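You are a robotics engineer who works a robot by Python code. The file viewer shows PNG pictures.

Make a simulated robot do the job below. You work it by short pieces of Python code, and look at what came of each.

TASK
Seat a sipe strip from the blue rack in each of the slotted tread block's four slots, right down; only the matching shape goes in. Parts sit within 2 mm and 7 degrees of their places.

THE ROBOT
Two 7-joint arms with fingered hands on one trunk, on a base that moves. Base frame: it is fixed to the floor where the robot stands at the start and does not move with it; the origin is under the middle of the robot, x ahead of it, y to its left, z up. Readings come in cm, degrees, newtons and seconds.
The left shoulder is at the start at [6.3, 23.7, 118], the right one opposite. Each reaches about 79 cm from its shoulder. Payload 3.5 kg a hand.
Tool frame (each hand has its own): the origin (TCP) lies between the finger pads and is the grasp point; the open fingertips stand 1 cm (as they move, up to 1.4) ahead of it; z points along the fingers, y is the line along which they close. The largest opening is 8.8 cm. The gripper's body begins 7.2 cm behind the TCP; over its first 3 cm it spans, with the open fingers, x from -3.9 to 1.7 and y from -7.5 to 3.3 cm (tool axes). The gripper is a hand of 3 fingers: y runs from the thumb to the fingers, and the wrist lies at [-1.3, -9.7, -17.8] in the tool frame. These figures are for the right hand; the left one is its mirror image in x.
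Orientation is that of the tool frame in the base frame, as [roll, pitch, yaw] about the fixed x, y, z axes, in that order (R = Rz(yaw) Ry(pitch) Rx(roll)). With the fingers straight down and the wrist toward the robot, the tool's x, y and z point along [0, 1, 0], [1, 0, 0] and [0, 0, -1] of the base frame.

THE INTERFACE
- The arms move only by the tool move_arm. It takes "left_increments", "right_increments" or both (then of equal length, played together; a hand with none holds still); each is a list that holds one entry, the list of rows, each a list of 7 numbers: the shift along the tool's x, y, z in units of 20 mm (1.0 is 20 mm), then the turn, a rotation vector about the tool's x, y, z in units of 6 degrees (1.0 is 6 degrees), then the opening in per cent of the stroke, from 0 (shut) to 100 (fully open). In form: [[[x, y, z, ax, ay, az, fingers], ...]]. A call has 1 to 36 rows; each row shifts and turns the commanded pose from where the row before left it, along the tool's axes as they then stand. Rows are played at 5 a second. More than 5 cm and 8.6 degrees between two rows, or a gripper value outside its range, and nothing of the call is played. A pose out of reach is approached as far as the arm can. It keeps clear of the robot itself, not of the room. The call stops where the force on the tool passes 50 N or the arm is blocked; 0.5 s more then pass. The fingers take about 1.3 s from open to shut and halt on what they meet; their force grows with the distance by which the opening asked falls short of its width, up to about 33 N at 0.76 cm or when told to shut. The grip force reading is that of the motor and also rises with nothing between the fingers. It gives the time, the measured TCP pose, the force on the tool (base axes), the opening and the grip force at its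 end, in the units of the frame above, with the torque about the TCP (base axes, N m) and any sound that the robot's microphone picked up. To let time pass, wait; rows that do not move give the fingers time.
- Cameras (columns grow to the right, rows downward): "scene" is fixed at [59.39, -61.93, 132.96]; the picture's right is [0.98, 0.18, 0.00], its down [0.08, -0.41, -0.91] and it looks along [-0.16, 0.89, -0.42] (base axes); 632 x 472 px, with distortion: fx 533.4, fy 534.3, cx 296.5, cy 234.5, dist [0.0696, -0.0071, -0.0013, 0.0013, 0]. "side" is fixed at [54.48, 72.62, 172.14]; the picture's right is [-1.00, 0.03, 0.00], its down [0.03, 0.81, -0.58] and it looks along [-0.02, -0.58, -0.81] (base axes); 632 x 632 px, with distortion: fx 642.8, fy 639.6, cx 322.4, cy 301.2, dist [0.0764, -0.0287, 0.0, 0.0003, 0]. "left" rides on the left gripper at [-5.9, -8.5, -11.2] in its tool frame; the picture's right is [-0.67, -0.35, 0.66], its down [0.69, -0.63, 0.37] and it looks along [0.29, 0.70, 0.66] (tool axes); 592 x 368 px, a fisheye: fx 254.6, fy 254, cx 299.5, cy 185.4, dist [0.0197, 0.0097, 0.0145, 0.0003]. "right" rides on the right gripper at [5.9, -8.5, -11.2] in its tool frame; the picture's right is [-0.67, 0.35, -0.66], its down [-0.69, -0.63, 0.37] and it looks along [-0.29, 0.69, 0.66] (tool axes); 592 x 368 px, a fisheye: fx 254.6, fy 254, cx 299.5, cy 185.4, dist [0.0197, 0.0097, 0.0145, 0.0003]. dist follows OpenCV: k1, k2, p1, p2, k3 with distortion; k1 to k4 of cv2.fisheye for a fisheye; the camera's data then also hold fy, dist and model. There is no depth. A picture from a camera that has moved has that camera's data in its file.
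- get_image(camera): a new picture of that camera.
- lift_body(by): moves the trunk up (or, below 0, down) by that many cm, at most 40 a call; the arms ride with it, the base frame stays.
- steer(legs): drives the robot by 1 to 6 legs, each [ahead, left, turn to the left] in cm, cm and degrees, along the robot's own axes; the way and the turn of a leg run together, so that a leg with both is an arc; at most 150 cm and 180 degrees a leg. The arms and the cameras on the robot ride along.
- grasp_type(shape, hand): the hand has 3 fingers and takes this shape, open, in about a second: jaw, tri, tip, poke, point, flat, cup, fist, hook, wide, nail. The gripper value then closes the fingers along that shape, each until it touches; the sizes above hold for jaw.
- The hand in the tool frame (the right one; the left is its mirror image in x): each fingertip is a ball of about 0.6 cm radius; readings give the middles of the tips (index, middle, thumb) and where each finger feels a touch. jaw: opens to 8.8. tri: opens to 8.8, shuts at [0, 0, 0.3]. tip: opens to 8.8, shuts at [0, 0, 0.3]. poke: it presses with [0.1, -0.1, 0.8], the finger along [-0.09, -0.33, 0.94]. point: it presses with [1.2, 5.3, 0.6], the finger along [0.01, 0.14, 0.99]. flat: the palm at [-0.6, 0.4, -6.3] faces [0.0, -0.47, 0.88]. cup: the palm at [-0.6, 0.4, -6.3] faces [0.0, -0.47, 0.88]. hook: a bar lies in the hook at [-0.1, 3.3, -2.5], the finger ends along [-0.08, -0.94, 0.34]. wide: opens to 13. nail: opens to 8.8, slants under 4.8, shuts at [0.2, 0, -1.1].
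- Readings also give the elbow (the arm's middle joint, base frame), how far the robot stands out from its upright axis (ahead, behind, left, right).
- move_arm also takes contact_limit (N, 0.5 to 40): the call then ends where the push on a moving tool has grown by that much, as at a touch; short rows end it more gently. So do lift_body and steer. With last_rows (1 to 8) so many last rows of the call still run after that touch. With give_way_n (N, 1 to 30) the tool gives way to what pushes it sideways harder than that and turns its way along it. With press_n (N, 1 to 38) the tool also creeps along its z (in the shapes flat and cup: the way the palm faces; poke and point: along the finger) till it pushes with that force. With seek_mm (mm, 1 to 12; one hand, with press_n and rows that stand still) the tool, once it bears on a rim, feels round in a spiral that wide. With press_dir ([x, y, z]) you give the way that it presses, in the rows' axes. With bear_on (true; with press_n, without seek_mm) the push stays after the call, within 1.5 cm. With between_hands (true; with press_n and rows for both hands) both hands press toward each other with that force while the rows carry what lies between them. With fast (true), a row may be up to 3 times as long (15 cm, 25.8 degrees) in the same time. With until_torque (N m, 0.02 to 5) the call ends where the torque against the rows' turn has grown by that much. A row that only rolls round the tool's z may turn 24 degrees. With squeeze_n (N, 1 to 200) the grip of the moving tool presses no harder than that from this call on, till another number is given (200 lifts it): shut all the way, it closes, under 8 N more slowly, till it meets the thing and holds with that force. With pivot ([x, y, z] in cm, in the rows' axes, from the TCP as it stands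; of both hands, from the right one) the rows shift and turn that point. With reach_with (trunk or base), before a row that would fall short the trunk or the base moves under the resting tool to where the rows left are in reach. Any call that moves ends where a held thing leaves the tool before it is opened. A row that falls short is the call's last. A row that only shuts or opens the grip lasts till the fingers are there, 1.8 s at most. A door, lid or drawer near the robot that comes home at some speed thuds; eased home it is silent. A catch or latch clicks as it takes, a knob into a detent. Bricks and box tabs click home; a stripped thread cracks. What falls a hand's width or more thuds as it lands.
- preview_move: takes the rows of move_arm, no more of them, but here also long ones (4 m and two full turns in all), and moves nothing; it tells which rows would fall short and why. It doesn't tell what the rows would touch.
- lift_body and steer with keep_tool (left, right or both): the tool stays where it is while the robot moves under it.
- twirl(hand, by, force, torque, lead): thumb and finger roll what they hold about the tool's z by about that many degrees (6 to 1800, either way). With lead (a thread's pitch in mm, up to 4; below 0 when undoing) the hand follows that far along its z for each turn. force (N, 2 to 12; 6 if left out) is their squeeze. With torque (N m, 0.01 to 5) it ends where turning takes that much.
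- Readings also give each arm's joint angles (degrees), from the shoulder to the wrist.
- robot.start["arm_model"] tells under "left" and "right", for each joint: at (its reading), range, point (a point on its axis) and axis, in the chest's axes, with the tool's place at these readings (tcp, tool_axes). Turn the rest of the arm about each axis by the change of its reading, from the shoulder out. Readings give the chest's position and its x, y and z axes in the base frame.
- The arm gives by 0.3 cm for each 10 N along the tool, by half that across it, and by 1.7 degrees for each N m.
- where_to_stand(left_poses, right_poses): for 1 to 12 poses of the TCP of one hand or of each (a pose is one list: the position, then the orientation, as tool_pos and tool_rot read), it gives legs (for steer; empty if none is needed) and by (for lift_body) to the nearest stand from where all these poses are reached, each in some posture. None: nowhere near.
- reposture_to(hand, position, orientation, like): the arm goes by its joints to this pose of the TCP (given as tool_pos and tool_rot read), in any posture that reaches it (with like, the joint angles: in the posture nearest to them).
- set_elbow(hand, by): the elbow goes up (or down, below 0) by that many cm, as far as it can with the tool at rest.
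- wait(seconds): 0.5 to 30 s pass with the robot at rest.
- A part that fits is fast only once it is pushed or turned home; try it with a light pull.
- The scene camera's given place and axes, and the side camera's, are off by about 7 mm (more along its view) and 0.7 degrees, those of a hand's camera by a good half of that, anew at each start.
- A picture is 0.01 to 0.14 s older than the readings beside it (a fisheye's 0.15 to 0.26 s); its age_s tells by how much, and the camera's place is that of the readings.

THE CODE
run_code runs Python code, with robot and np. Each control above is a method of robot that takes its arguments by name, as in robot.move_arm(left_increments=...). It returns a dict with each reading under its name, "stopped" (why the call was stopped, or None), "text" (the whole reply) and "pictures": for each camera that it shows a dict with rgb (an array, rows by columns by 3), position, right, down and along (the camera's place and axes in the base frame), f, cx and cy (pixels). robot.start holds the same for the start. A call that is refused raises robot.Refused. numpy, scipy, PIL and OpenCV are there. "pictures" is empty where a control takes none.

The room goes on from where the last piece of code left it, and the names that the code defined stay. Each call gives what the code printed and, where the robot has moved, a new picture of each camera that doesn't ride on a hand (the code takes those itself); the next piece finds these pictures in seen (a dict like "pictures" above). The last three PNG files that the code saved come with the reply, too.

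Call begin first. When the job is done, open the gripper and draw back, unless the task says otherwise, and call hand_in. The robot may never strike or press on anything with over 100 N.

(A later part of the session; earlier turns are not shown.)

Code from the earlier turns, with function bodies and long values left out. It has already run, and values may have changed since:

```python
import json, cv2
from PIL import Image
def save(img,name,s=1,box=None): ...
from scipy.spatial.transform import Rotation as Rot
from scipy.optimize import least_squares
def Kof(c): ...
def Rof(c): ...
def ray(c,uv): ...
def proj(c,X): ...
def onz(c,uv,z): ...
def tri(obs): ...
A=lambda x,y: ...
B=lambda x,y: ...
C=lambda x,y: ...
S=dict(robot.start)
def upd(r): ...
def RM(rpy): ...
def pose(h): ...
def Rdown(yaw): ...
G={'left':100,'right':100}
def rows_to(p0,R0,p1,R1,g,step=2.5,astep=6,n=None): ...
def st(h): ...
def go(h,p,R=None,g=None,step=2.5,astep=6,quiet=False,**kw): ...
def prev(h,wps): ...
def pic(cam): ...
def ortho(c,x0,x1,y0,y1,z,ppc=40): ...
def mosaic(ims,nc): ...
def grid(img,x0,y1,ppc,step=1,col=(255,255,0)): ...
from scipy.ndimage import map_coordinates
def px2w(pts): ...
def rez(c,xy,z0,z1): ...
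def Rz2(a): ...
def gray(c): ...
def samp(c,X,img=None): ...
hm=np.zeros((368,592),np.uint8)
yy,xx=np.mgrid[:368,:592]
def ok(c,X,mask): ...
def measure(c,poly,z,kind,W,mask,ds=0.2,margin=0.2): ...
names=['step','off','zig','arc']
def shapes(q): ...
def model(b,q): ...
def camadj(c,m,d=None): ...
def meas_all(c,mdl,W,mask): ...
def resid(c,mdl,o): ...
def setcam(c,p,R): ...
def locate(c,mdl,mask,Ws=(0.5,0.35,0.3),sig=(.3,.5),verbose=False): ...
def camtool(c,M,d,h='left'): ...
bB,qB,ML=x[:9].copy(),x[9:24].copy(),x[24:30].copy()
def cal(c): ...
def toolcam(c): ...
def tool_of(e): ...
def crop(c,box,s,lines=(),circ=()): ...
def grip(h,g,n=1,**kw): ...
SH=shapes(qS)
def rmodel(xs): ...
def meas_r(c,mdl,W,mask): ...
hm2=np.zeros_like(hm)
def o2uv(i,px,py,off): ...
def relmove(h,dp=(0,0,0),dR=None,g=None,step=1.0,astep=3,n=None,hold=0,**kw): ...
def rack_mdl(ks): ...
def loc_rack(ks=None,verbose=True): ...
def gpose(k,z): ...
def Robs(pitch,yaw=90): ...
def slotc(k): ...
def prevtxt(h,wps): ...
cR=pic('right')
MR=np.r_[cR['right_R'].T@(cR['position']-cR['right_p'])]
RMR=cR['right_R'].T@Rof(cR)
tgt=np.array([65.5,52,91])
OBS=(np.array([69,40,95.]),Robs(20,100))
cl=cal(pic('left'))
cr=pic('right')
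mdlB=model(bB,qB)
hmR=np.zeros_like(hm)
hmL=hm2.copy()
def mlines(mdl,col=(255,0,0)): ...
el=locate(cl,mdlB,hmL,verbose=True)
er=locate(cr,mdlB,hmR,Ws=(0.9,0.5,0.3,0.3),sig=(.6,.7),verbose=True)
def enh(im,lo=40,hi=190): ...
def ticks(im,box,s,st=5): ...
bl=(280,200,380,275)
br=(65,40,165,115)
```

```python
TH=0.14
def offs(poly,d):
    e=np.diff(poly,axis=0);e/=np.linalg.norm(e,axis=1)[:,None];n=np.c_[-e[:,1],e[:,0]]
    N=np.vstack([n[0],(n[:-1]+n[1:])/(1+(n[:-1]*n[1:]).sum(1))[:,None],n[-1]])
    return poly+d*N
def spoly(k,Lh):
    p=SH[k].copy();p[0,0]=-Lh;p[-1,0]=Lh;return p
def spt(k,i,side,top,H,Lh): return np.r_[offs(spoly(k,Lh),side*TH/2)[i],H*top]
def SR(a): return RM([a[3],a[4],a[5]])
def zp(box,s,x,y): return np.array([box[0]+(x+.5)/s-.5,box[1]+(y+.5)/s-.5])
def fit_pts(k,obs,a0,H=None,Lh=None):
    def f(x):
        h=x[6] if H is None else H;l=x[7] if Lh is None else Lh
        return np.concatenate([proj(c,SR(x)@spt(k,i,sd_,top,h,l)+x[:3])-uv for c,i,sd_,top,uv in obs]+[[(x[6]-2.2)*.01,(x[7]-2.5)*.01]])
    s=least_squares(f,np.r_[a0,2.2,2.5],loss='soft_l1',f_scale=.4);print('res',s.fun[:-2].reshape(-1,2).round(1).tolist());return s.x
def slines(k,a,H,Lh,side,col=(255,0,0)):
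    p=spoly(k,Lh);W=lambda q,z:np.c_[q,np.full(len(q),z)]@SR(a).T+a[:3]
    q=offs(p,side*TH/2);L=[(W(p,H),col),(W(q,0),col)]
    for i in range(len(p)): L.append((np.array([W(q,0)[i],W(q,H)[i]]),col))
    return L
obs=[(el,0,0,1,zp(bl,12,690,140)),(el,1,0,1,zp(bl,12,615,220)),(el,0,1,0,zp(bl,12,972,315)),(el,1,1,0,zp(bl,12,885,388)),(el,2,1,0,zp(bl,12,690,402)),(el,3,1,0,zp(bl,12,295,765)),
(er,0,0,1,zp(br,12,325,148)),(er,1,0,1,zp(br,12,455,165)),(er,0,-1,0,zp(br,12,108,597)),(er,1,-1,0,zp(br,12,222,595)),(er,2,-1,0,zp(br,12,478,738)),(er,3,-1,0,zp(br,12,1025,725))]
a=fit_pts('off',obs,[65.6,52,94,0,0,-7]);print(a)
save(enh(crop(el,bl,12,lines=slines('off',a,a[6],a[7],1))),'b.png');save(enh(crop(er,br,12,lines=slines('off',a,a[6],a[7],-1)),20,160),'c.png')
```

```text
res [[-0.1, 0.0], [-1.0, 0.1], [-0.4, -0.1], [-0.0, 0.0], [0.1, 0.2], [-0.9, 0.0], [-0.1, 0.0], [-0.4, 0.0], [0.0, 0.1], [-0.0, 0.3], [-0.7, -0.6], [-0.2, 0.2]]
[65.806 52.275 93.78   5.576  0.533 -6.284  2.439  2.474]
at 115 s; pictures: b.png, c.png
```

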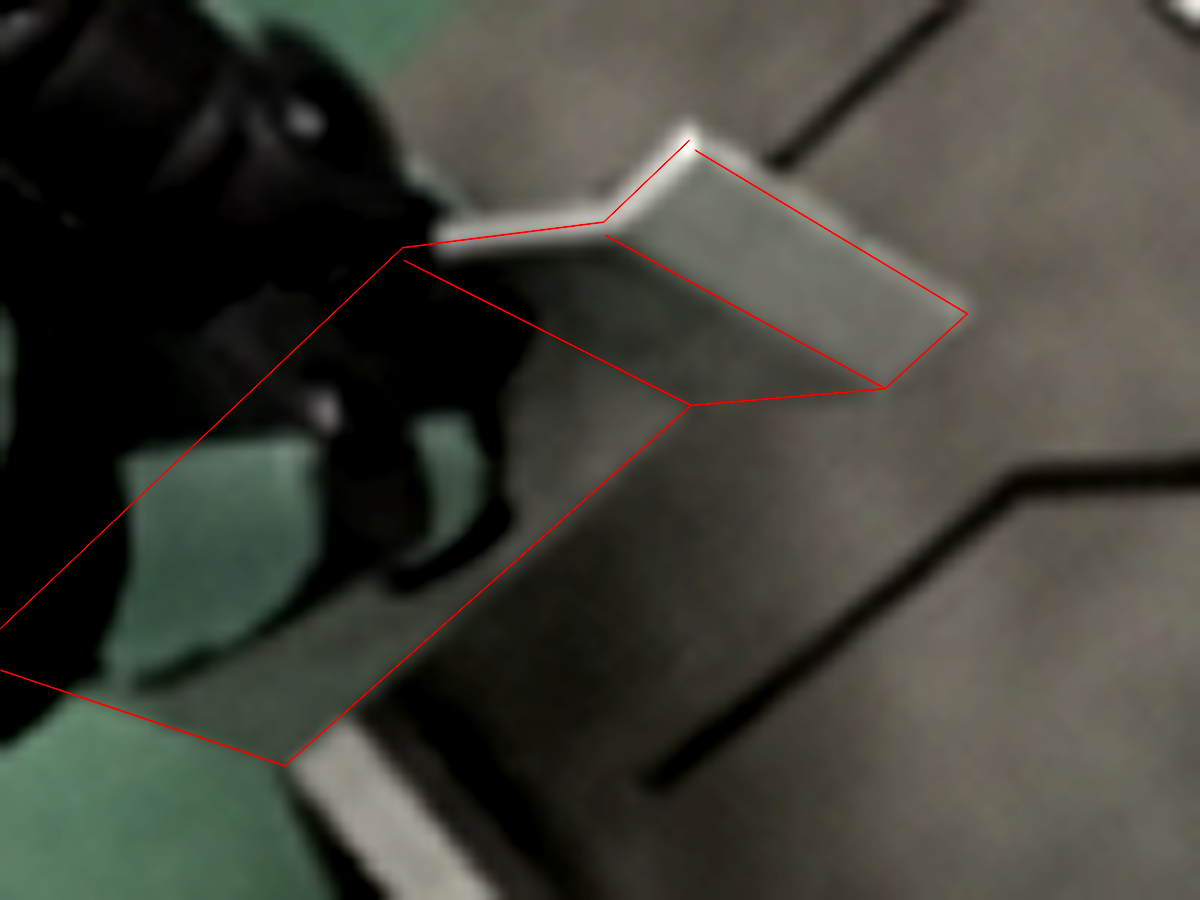

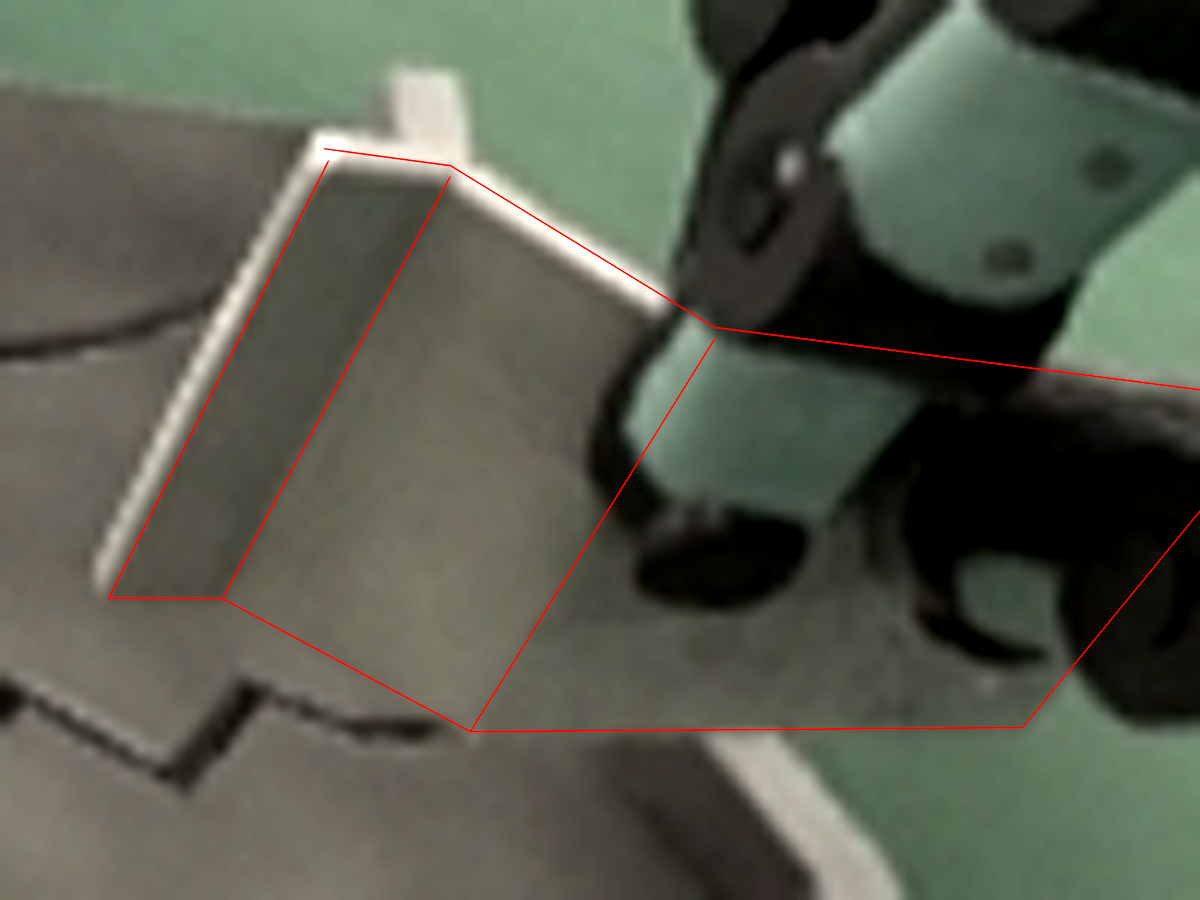

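```python
from scipy.ndimage import gaussian_filter1d
HS,LH=2.42,2.49;TH=0.12
def sedges(k,side,H=None):
    H=HS if H is None else H
    p=spoly(k,LH);q=offs(p,side*TH/2);E=[]
    for i in range(len(p)-1):
        E.append(('ridge',np.r_[p[i],H],np.r_[p[i+1],H],i))
        E.append(('step',np.r_[q[i],0],np.r_[q[i+1],0],i))
    E.append(('end',np.r_[p[0],0.],np.r_[p[0],H],0))
    return E
def seg_hit(k,cl_,P_):
    # is the strip-local point hidden by the strip itself?
    p=spoly(k,LH);d=cl_-P_;Pq=P_+d/np.linalg.norm(d)*0.2
    for i in range(len(p)-1):
        M=np.c_[(cl_-Pq)[:2],p[i]-p[i+1]]
        if abs(np.linalg.det(M))<1e-9: continue
        t,s_=np.linalg.solve(M,p[i]-Pq[:2])
        if 0<t<1 and 0<=s_<=1 and 0<Pq[2]+t*(cl_[2]-Pq[2])<HS: return True
    return False
def smeas(c,k,a,side,Wp,zmin):
    img=c['rgb'].astype(float);R=SR(a);out=[];t=np.arange(-Wp-2.5,Wp+2.51,.1);cloc=R.T@(c['position']-a[:3])
    for kind,p0,p1,i in sedges(k,side):
        L=np.linalg.norm(p1-p0)
        for s_ in np.linspace(.12,L-.12,max(1,int(L/.16))):
            Pl=p0+(p1-p0)*s_/L;X=R@Pl+a[:3]
            if X[2]<zmin or (kind=='step' and seg_hit(k,cloc,Pl)): continue
            u=proj(c,X);e=proj(c,X+R@(p1-p0)/L*.05)-u;e/=np.linalg.norm(e);n=np.array([-e[1],e[0]])
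            pr=np.mean([np.stack([map_coordinates(img[...,ch],[(u[1]+n[1]*t+e[1]*w),(u[0]+n[0]*t+e[0]*w)],order=1) for ch in range(3)],1) for w in (-1,0,1)],0)
            g=pr.mean(1);m=abs(t)<=Wp
            if kind in('ridge','end'):
                gs=gaussian_filter1d(g,4);j=np.where(m)[0][np.argmax(gs[m])]
                if abs(t[j])>Wp-.15: continue
                lo=max(gs[max(j-25,0):j].min(),gs[j:j+25].min())
                if gs[j]-lo<14 or gs[j]<105 or pr[j,1]-pr[j,0]>10: continue
                vals=[]
                l=j;r_=j;thl=(gs[j]+gs[max(j-25,0):j].min())/2;thr=(gs[j]+gs[j:j+25].min())/2
                while l>0 and gs[l]>thl: l-=1
                while r_<len(t)-1 and gs[r_]>thr: r_+=1
                out.append((Pl,u+n*(t[l]+t[r_])/2,n,1.0,kind))
            else:
                d=np.linalg.norm(gaussian_filter1d(pr,5,axis=0,order=1),axis=1)*10/1.73;j=np.where(m)[0][np.argmax(d[m])]
                if abs(t[j])>Wp-.15 or d[j]<2.5: continue
                up=proj(c,X+R@[0,0,.15])-u;sg=np.sign(up@n);jin=int(np.clip(j+sg*18,0,len(t)-1));jo=int(np.clip(j-sg*18,0,len(t)-1))
                if g[jin]<48 or pr[jin,1]-pr[jin,0]>16: continue
                out.append((Pl,u+n*t[j],n,min(1,d[j]/6)*.8,kind))
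    return out
def sfit(k,a0,el,er,Ws=(2.5,1.5,1.2),zmin=-1,prior=(.15,3.)):
    a=np.array(a0[:6],float)
    for Wp in Ws:
        O=[(c,smeas(c,k,a,sd_,Wp,zmin)) for c,sd_ in ((el,1),(er,-1)) if c is not None]
        def f(a):
            r=[]
            for c,o in O:
                if not o: continue
                Pl=np.array([q[0] for q in o]);u=np.array([q[1] for q in o]);n=np.array([q[2] for q in o]);w=np.array([q[3] for q in o])
                r.append(((proj(c,Pl@SR(a).T+a[:3])-u)*n).sum(1)*w/.25)
            return np.concatenate(r+[(a[:3]-a0[:3])/prior[0],(a[3:]-a0[3:6])/prior[1]])
        s=least_squares(f,a,loss='cauchy');a=s.x
    print('sfit n',[len(o) for c,o in O],'med px %.2f'%(np.median(abs(s.fun))*.25))
    return a,O
def sview(k,a,el,er,O=None,name='a.png',slot=True,s=9):
    ims=[]
    for j,(c,sd_,lo,hi) in enumerate(((el,1,35,190),(er,-1,20,160))):
        u=proj(c,a[:3]+[0,0,.9]).astype(int);w=56 if j else 52;box=(max(u[0]-w,0),max(u[1]-45,0),max(u[0]-w,0)+2*w,max(u[1]-45,0)+90)
        raw=enh(crop(c,box,s),lo,hi)
        im=enh(crop(c,box,s,lines=slines(k,a,HS,LH,sd_)+(mlines([mdlB[names.index(k)]],(0,255,255)) if slot else [])),lo,hi)
        if O:
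            for q in O[j][1]: cv2.circle(im,tuple(int(v) for v in (q[1]-box[:2]+.5)*s),2,(255,255,0),-1)
        ims.append(np.vstack([raw,im]))
    Image.fromarray(np.hstack(ims)).save(name)
def inslot(k,a):
    return np.r_[Rz2(bB[2]).T@(a[:2]-slotc(k)),a[2]-bB[3],a[3],a[4],a[5]-bB[2]]
def to_hand(a,el):
    p,R=tool_of(el);return R.T@(a[:3]-p),R.T@SR(a)
def from_hand(h,el):
    p,R=tool_of(el);return np.r_[p+R@h[0],Rot.from_matrix(R@h[1]).as_euler('xyz',degrees=True)]
a,O=sfit('off',a,el,er);print(a,inslot('off',a));INH=to_hand(a,el)
sview('off',a,el,er,O)
```

```text
sfit n [39, 44] med px 0.08
[65.784 52.295 93.758  5.891  1.235 -6.394] [0.209 0.269 3.976 5.891 1.235 0.894]
at 115 s; pictures: a.png
```

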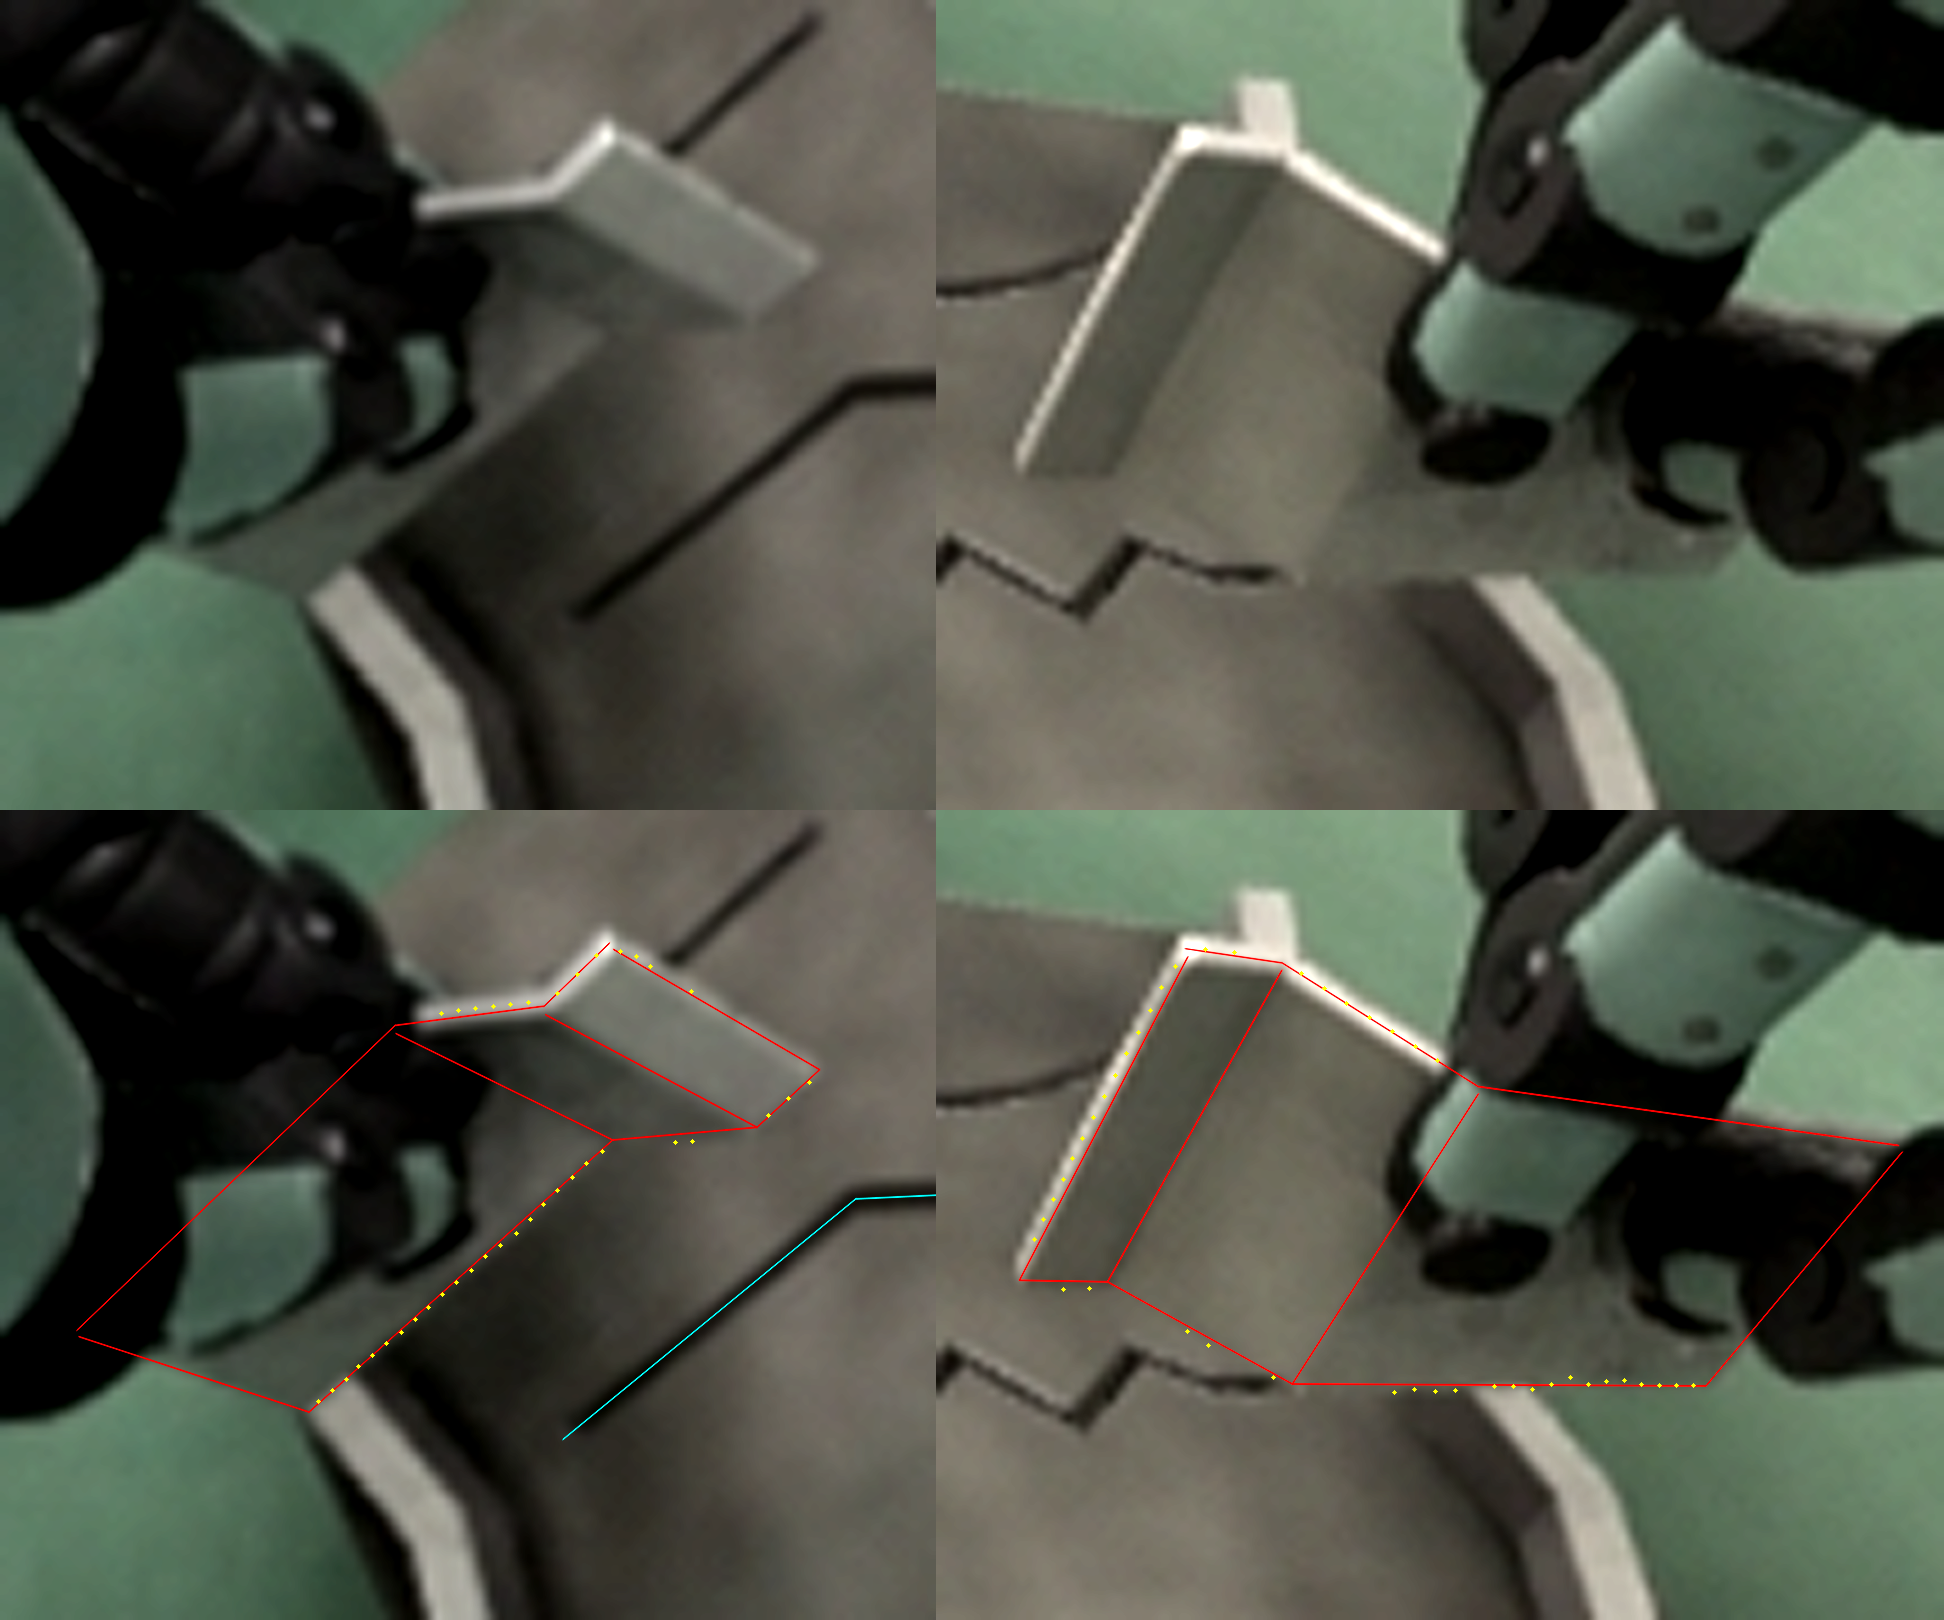

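```python
def fitH(k,a0,el,er):
    O=[(c,smeas(c,k,a0,sd_,1.5,-1)) for c,sd_ in ((el,1),(er,-1))]
    def f(x):
        r=[]
        for c,o in O:
            Pl=np.array([q[0] for q in o])*[1,1,x[6]/HS];u=np.array([q[1] for q in o]);n=np.array([q[2] for q in o]);w=np.array([q[3] for q in o])
            r.append(((proj(c,Pl@SR(x).T+x[:3])-u)*n).sum(1)*w/.25)
        return np.concatenate(r)
    s=least_squares(f,np.r_[a0[:6],HS],loss='soft_l1');return s.x
print(fitH('off',a,el,er))
dR_=[None]
Rcorr=[Rof(cr).T@(er['position']-cr['position']),Rof(cr).T@Rof(er)]
def rcal(c): return setcam(c,c['position']+Rof(c)@Rcorr[0],Rof(c)@Rcorr[1])
def look(k,view=True,zmin=None,fit=True,wait=0.5):
    global el,er,a,INH,O
    if wait: upd(robot.wait(seconds=wait))
    F=S.get('left_mean force')
    cl=cal(pic('left'));cr=rcal(pic('right'))
    el=locate(cl,mdlB,hmL);er=locate(cr,mdlB,hmR)
    a0=from_hand(INH,el)
    if fit:
        a,O=sfit(k,a0,el,er,zmin=bB[3]+.03 if zmin is None else zmin)
        print('shift in hand',(a-a0).round(2));INH=to_hand(a,el)
    else: a,O=a0,None
    print('in slot frame u,v,h,roll,pitch,yaw',inslot(k,a).round(3),'F',F,'tool',tool_of(el)[0].round(2))
    if view: sview(k,a,el,er,O)
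    return a
def align(k,h,du=0,dv=0,rot=True,step=0.6,**kw):
    # move so that the strip's bottom middle is h over the slot
    p,R=tool_of(el);Rs=RM([0,0,bB[2]]) if rot else SR(a);ps=np.r_[slotc(k)+Rz2(bB[2])@[du,dv],bB[3]+h]
    R1=Rs@INH[1].T;p1=ps-R1@INH[0]
    rows=rows_to(p,R,p1,R1,G['left'],step,2)
    r=upd(robot.move_arm(left_increments=[rows],**kw))
    if r['stopped']: print('STOPPED',r['stopped'])
    return r
align('off',1.0);look('off');print(fitH('off',a,el,er))
```

```text
[65.796 52.289 93.729  6.063  0.487 -6.545  2.487]
sfit n [39, 28] med px 0.13
shift in hand [-0.02 -0.04 -0.01  0.75 -0.11  0.36]
in slot frame u,v,h,roll,pitch,yaw [-0.022 -0.064  1.061  1.031 -0.211  0.837] F [-0.12, -0.15, 0.3] tool [65.39 51.57 93.04]
[65.539 51.991 90.828  1.024 -0.963 -6.468  2.462]
at 117 s; pictures: scene, side, a.png
```

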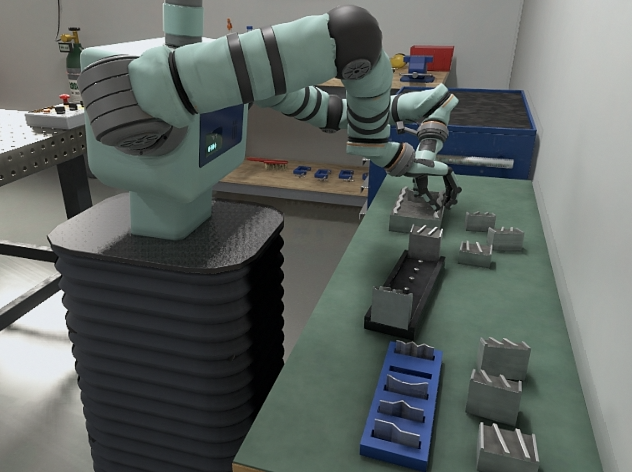

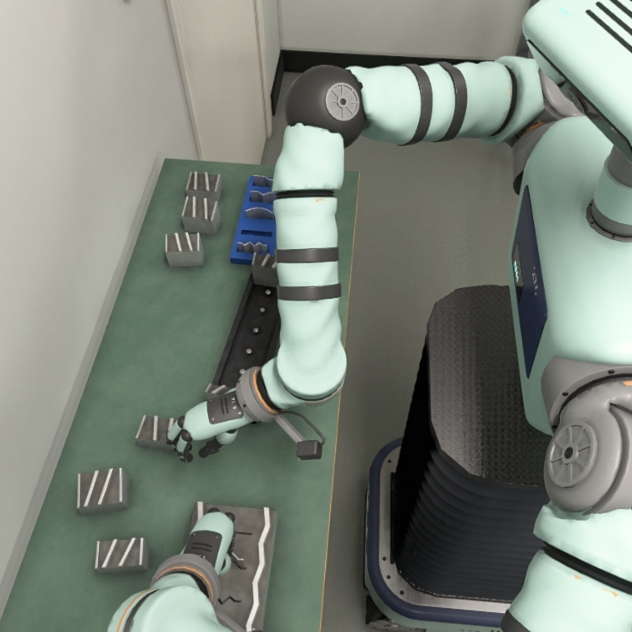

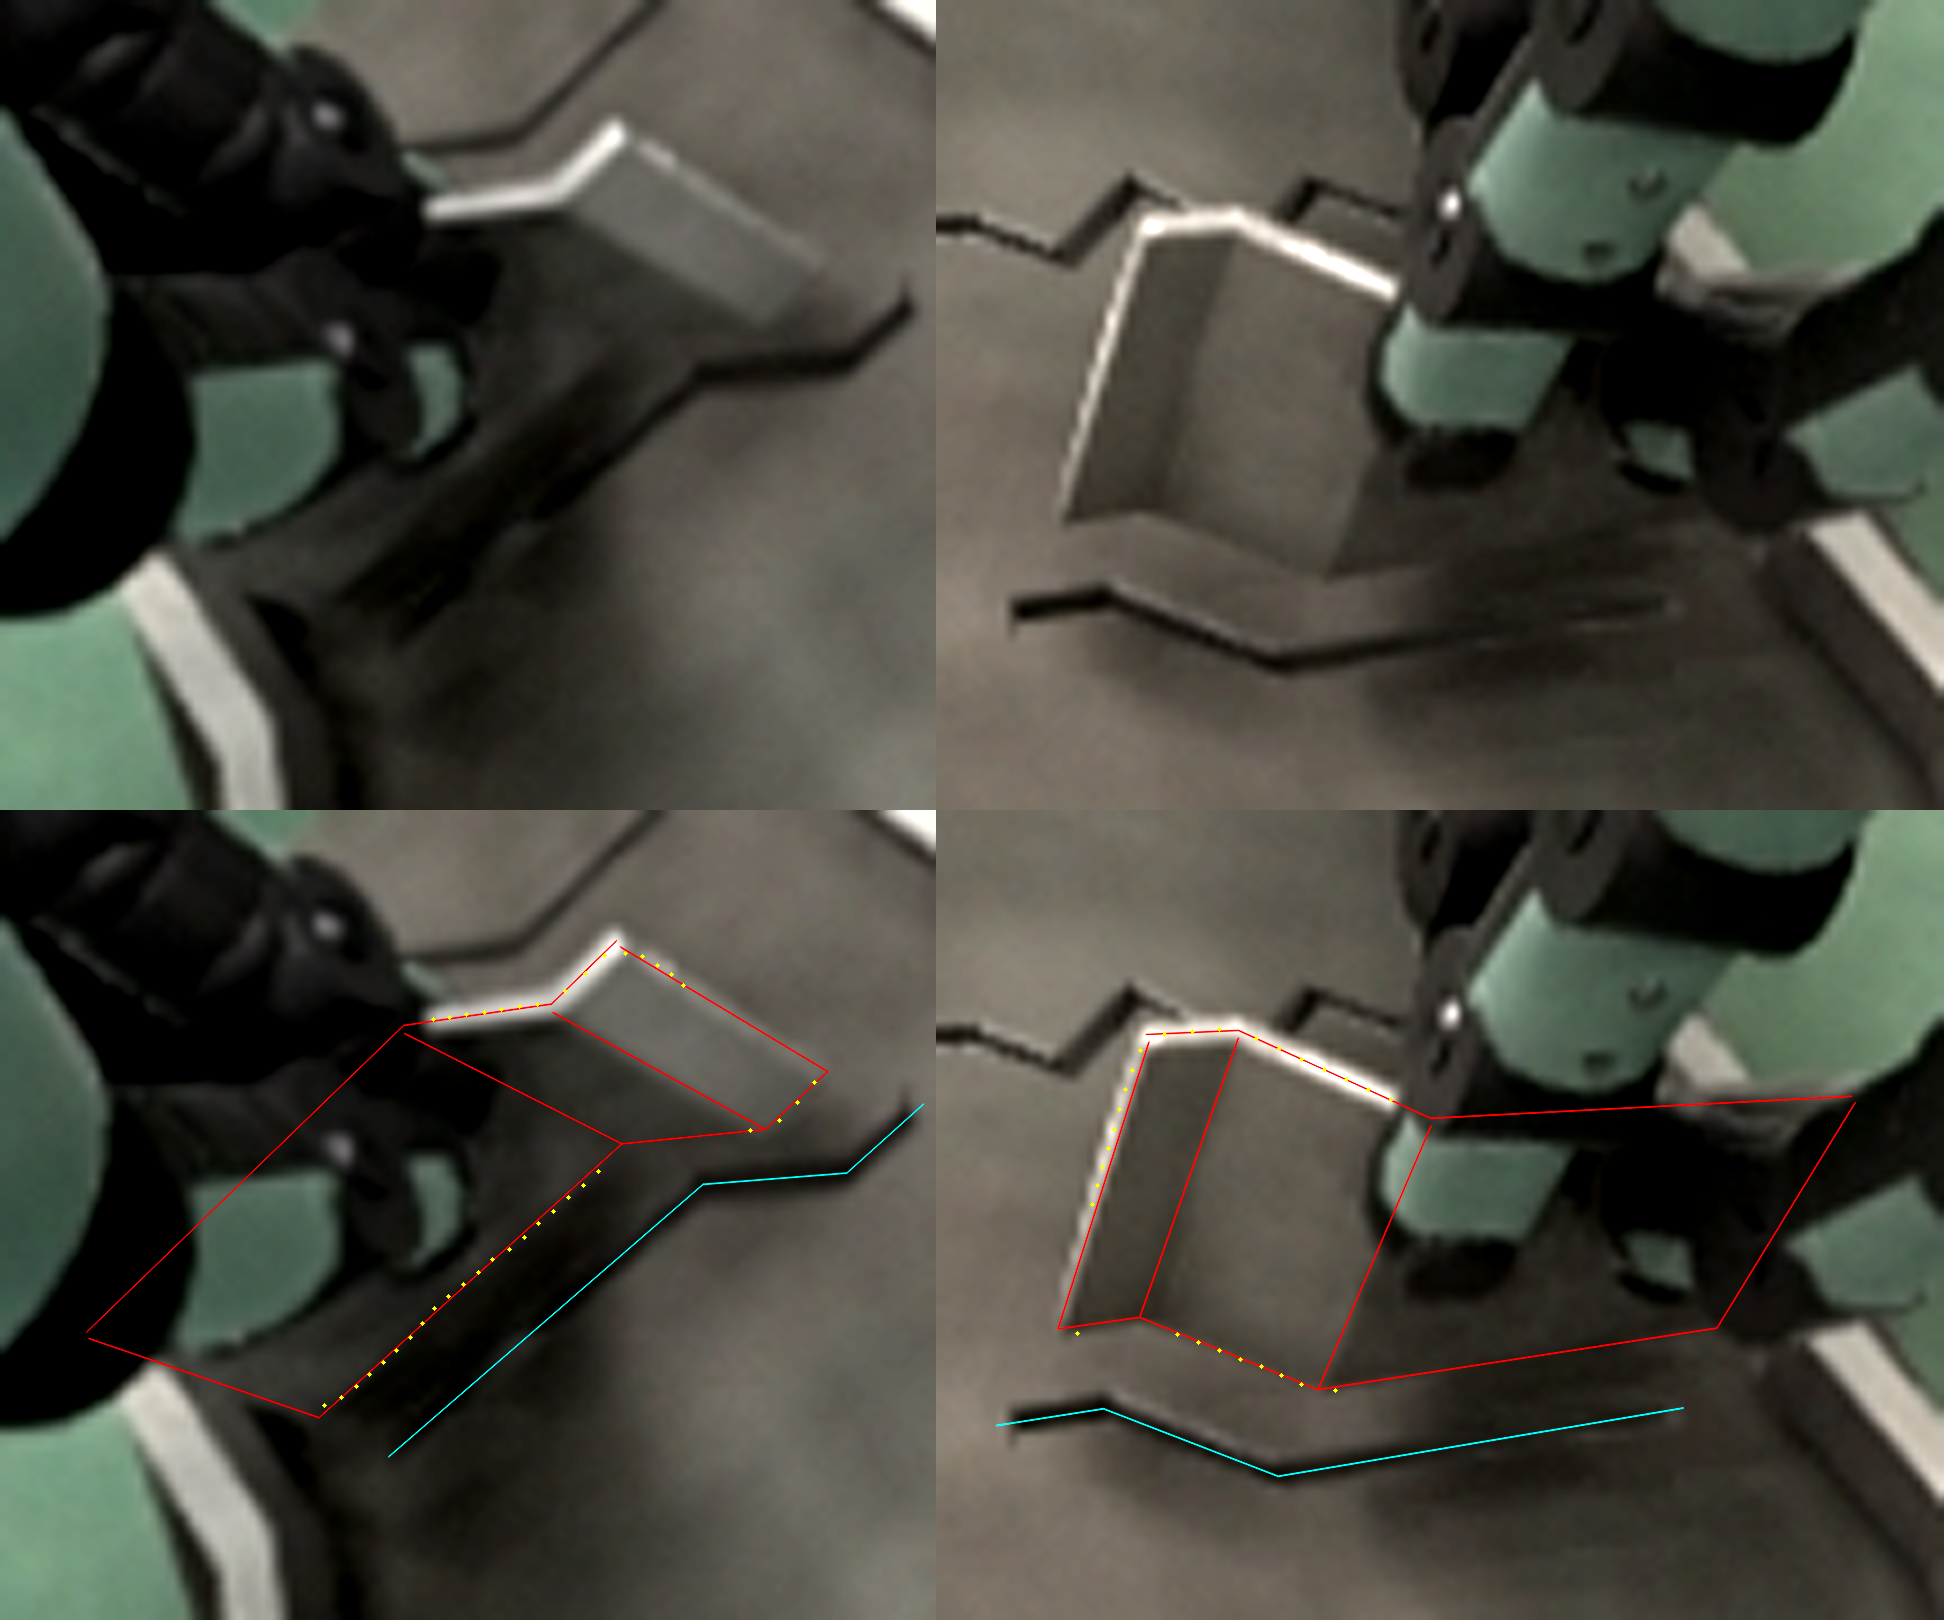

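```python
import inspect
HS=2.48
_src='''
def smeas(c,k,a,side,Wp,zmin):
    img=c['rgb'].astype(float);R=SR(a);out=[];t=np.arange(-Wp-2.5,Wp+2.51,.1);cloc=R.T@(c['position']-a[:3])
    for kind,p0,p1,i in sedges(k,side):
        L=np.linalg.norm(p1-p0)
        for s_ in np.linspace(.12,L-.12,max(1,int(L/.16))):
            Pl=p0+(p1-p0)*s_/L;X=R@Pl+a[:3]
            if X[2]<zmin or (kind=='step' and seg_hit(k,cloc,Pl)): continue
            u=proj(c,X);e=proj(c,X+R@(p1-p0)/L*.05)-u;e/=np.linalg.norm(e);n=np.array([-e[1],e[0]])
            pr=np.mean([np.stack([map_coordinates(img[...,ch],[(u[1]+n[1]*t+e[1]*w),(u[0]+n[0]*t+e[0]*w)],order=1) for ch in range(3)],1) for w in (-1,0,1)],0)
            g=pr.mean(1);m=abs(t)<=Wp
            if kind in('ridge','end'):
                gs=gaussian_filter1d(g,4);j=np.where(m)[0][np.argmax(gs[m])]
                if abs(t[j])>Wp-.15: continue
                lo=max(gs[max(j-25,0):j].min(),gs[j:j+25].min())
                if gs[j]-lo<12 or gs[j]<(100 if kind=='ridge' else 80) or pr[j,1]-pr[j,0]>10: continue
                l=j;r_=j;thl=(gs[j]+gs[max(j-25,0):j].min())/2;thr=(gs[j]+gs[j:j+25].min())/2
                while l>0 and gs[l]>thl: l-=1
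                while r_<len(t)-1 and gs[r_]>thr: r_+=1
                out.append((Pl,u+n*(t[l]+t[r_])/2,n,1.0,kind))
            else:
                d=np.linalg.norm(gaussian_filter1d(pr,5,axis=0,order=1),axis=1)*10/1.73;j=np.where(m)[0][np.argmax(d[m])]
                if abs(t[j])>Wp-.15 or d[j]<2.5: continue
                up=proj(c,X+R@[0,0,.15])-u;sg=np.sign(up@n);jin=int(np.clip(j+sg*18,0,len(t)-1))
                if g[jin]<(44 if side>0 else 32) or pr[jin,1]-pr[jin,0]>16: continue
                out.append((Pl,u+n*t[j],n,min(1,d[j]/6)*.8,kind))
    return out
'''
exec(_src)
def enh(im,lo=40,hi=190): return (np.clip((im.astype(float)-lo*.7)/(hi-lo*.7),0,1)**.65*255).astype(np.uint8)
look('off',view=False,wait=0)
align('off',0.35);look('off')
```

```text
sfit n [41, 51] med px 0.06
shift in hand [ 0.04 -0.   -0.02  0.09 -1.21 -0.18]
in slot frame u,v,h,roll,pitch,yaw [ 0.02  -0.06   1.045  1.114 -1.41   0.658] F [-0.12, -0.15, 0.3] tool [65.39 51.57 93.04]
sfit n [41, 25] med px 0.06
shift in hand [-0.    0.    0.    0.17  0.19 -0.63]
in slot frame u,v,h,roll,pitch,yaw [-0.11   0.093  0.444  0.051  0.001 -0.819] F [0.03, 0.26, -0.22] tool [65.33 51.78 92.45]
at 118 s; pictures: scene, side, a.png
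```

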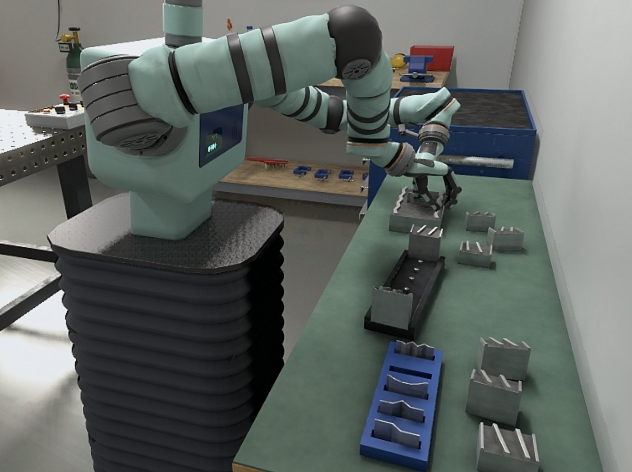

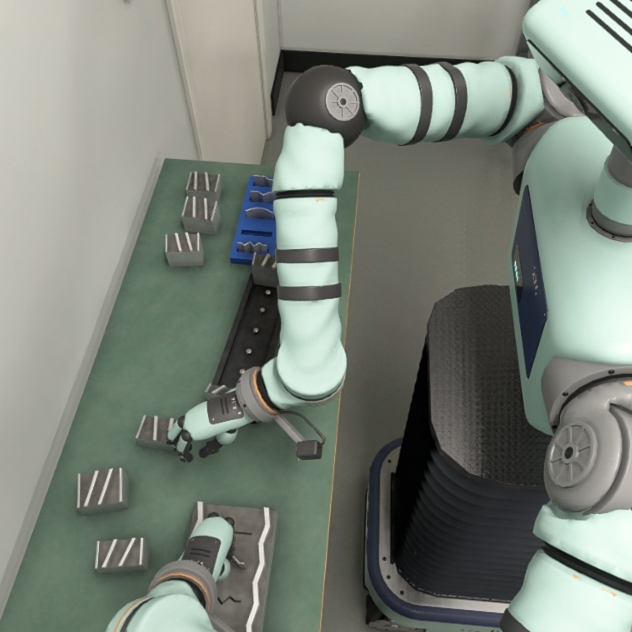

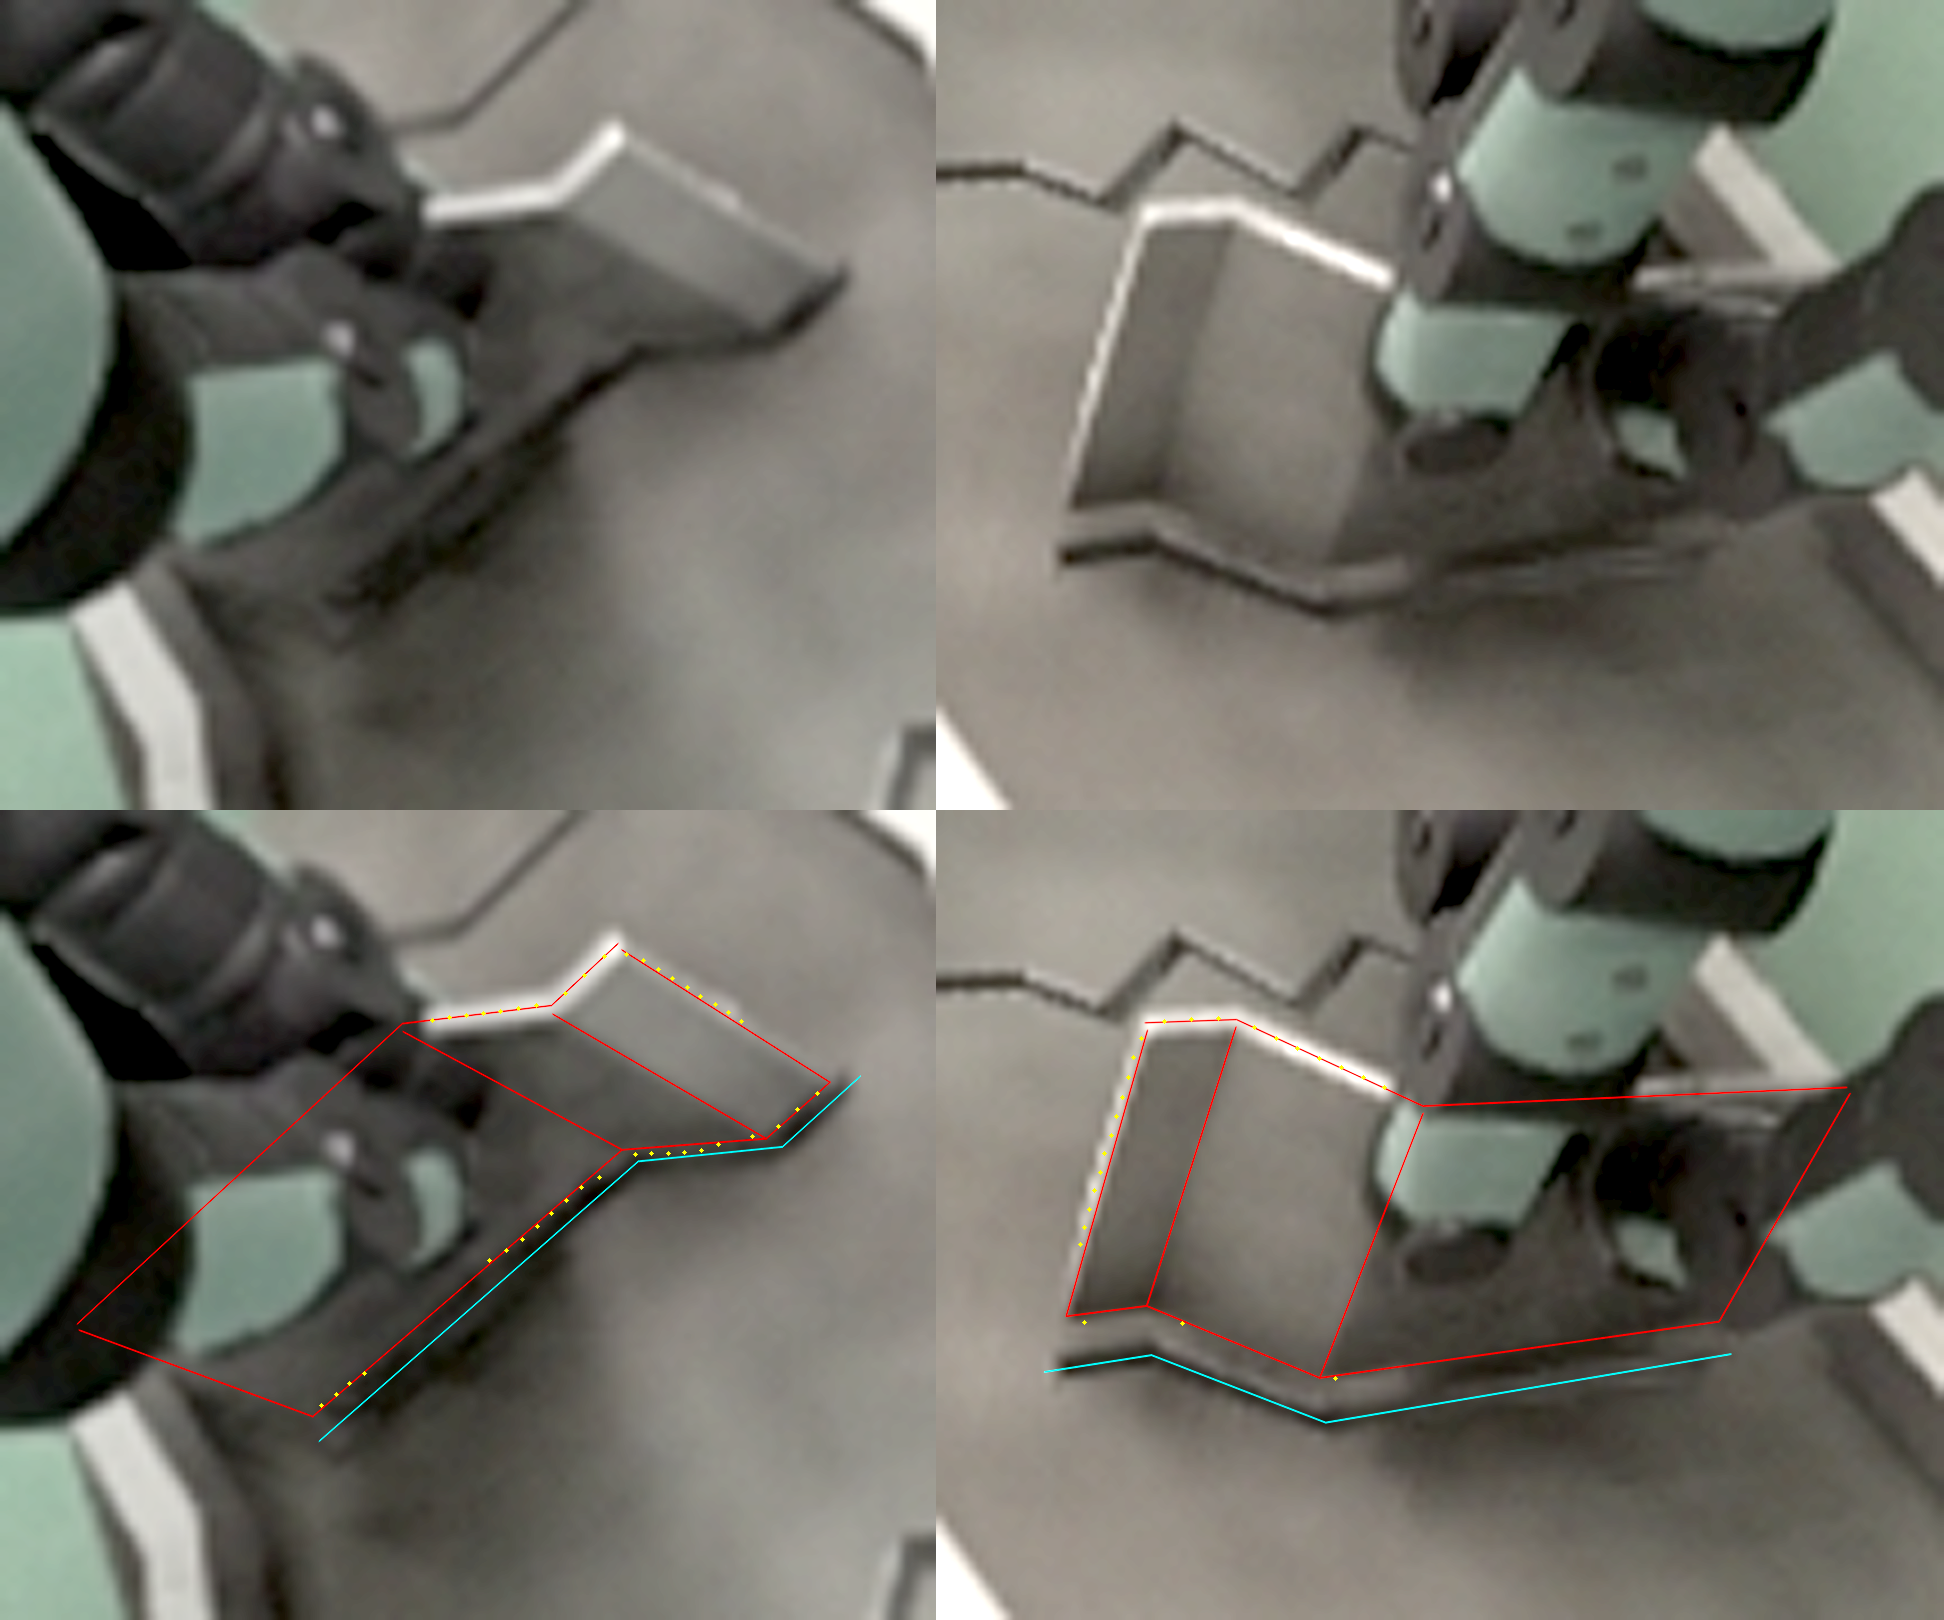

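```python
a=a+[0,0,0,-.17,-.19,.5];INH=to_hand(a,el)
def look2(k,view=True,wait=0.5,prior=(.1,.25),keep=True):
    global el,er,a,INH,O
    if wait: upd(robot.wait(seconds=wait))
    F=S.get('left_mean force')
    cl=cal(pic('left'));cr=rcal(pic('right'))
    el=locate(cl,mdlB,hmL);er=locate(cr,mdlB,hmR)
    a0=from_hand(INH,el)
    a,O=sfit(k,a0,el,er,zmin=bB[3]+.6,prior=prior)
    if keep: INH=to_hand(a,el)
    print(' shift',(a-a0).round(2),'| u,v,h,roll,pitch,yaw',inslot(k,a).round(3),'F',F,'tool',tool_of(el)[0].round(2))
    if view: sview(k,a,el,er,O)
    return inslot(k,a)
for i in range(3):
    align('off',0.25);s_=look2('off')
    if max(abs(s_[:2]))<0.025: break
```

```text
sfit n [18, 20] med px 0.06
 shift [ 0.    0.    0.01  0.03  0.08 -0.08] | u,v,h,roll,pitch,yaw [ 0.001 -0.058  0.192 -0.048 -0.093 -0.409] F [-0.02, -0.39, -0.19] tool [65.42 51.61 92.19]
sfit n [18, 21] med px 0.05
 shift [-0.   -0.   -0.    0.02  0.09 -0.02] | u,v,h,roll,pitch,yaw [ 0.031  0.048  0.219 -0.1    0.05   0.074] F [-0.32, -0.21, -0.27] tool [65.47 51.72 92.22]
sfit n [15, 20] med px 0.05
 shift [ 0.11  0.01  0.02 -0.07 -3.02  1.73] | u,v,h,roll,pitch,yaw [ 0.17   0.075  0.268  0.257 -2.766  1.808] F [-0.01, 0.27, -0.25] tool [65.51 51.7  92.24]
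at 121 s; pictures: scene, side, a.png
```

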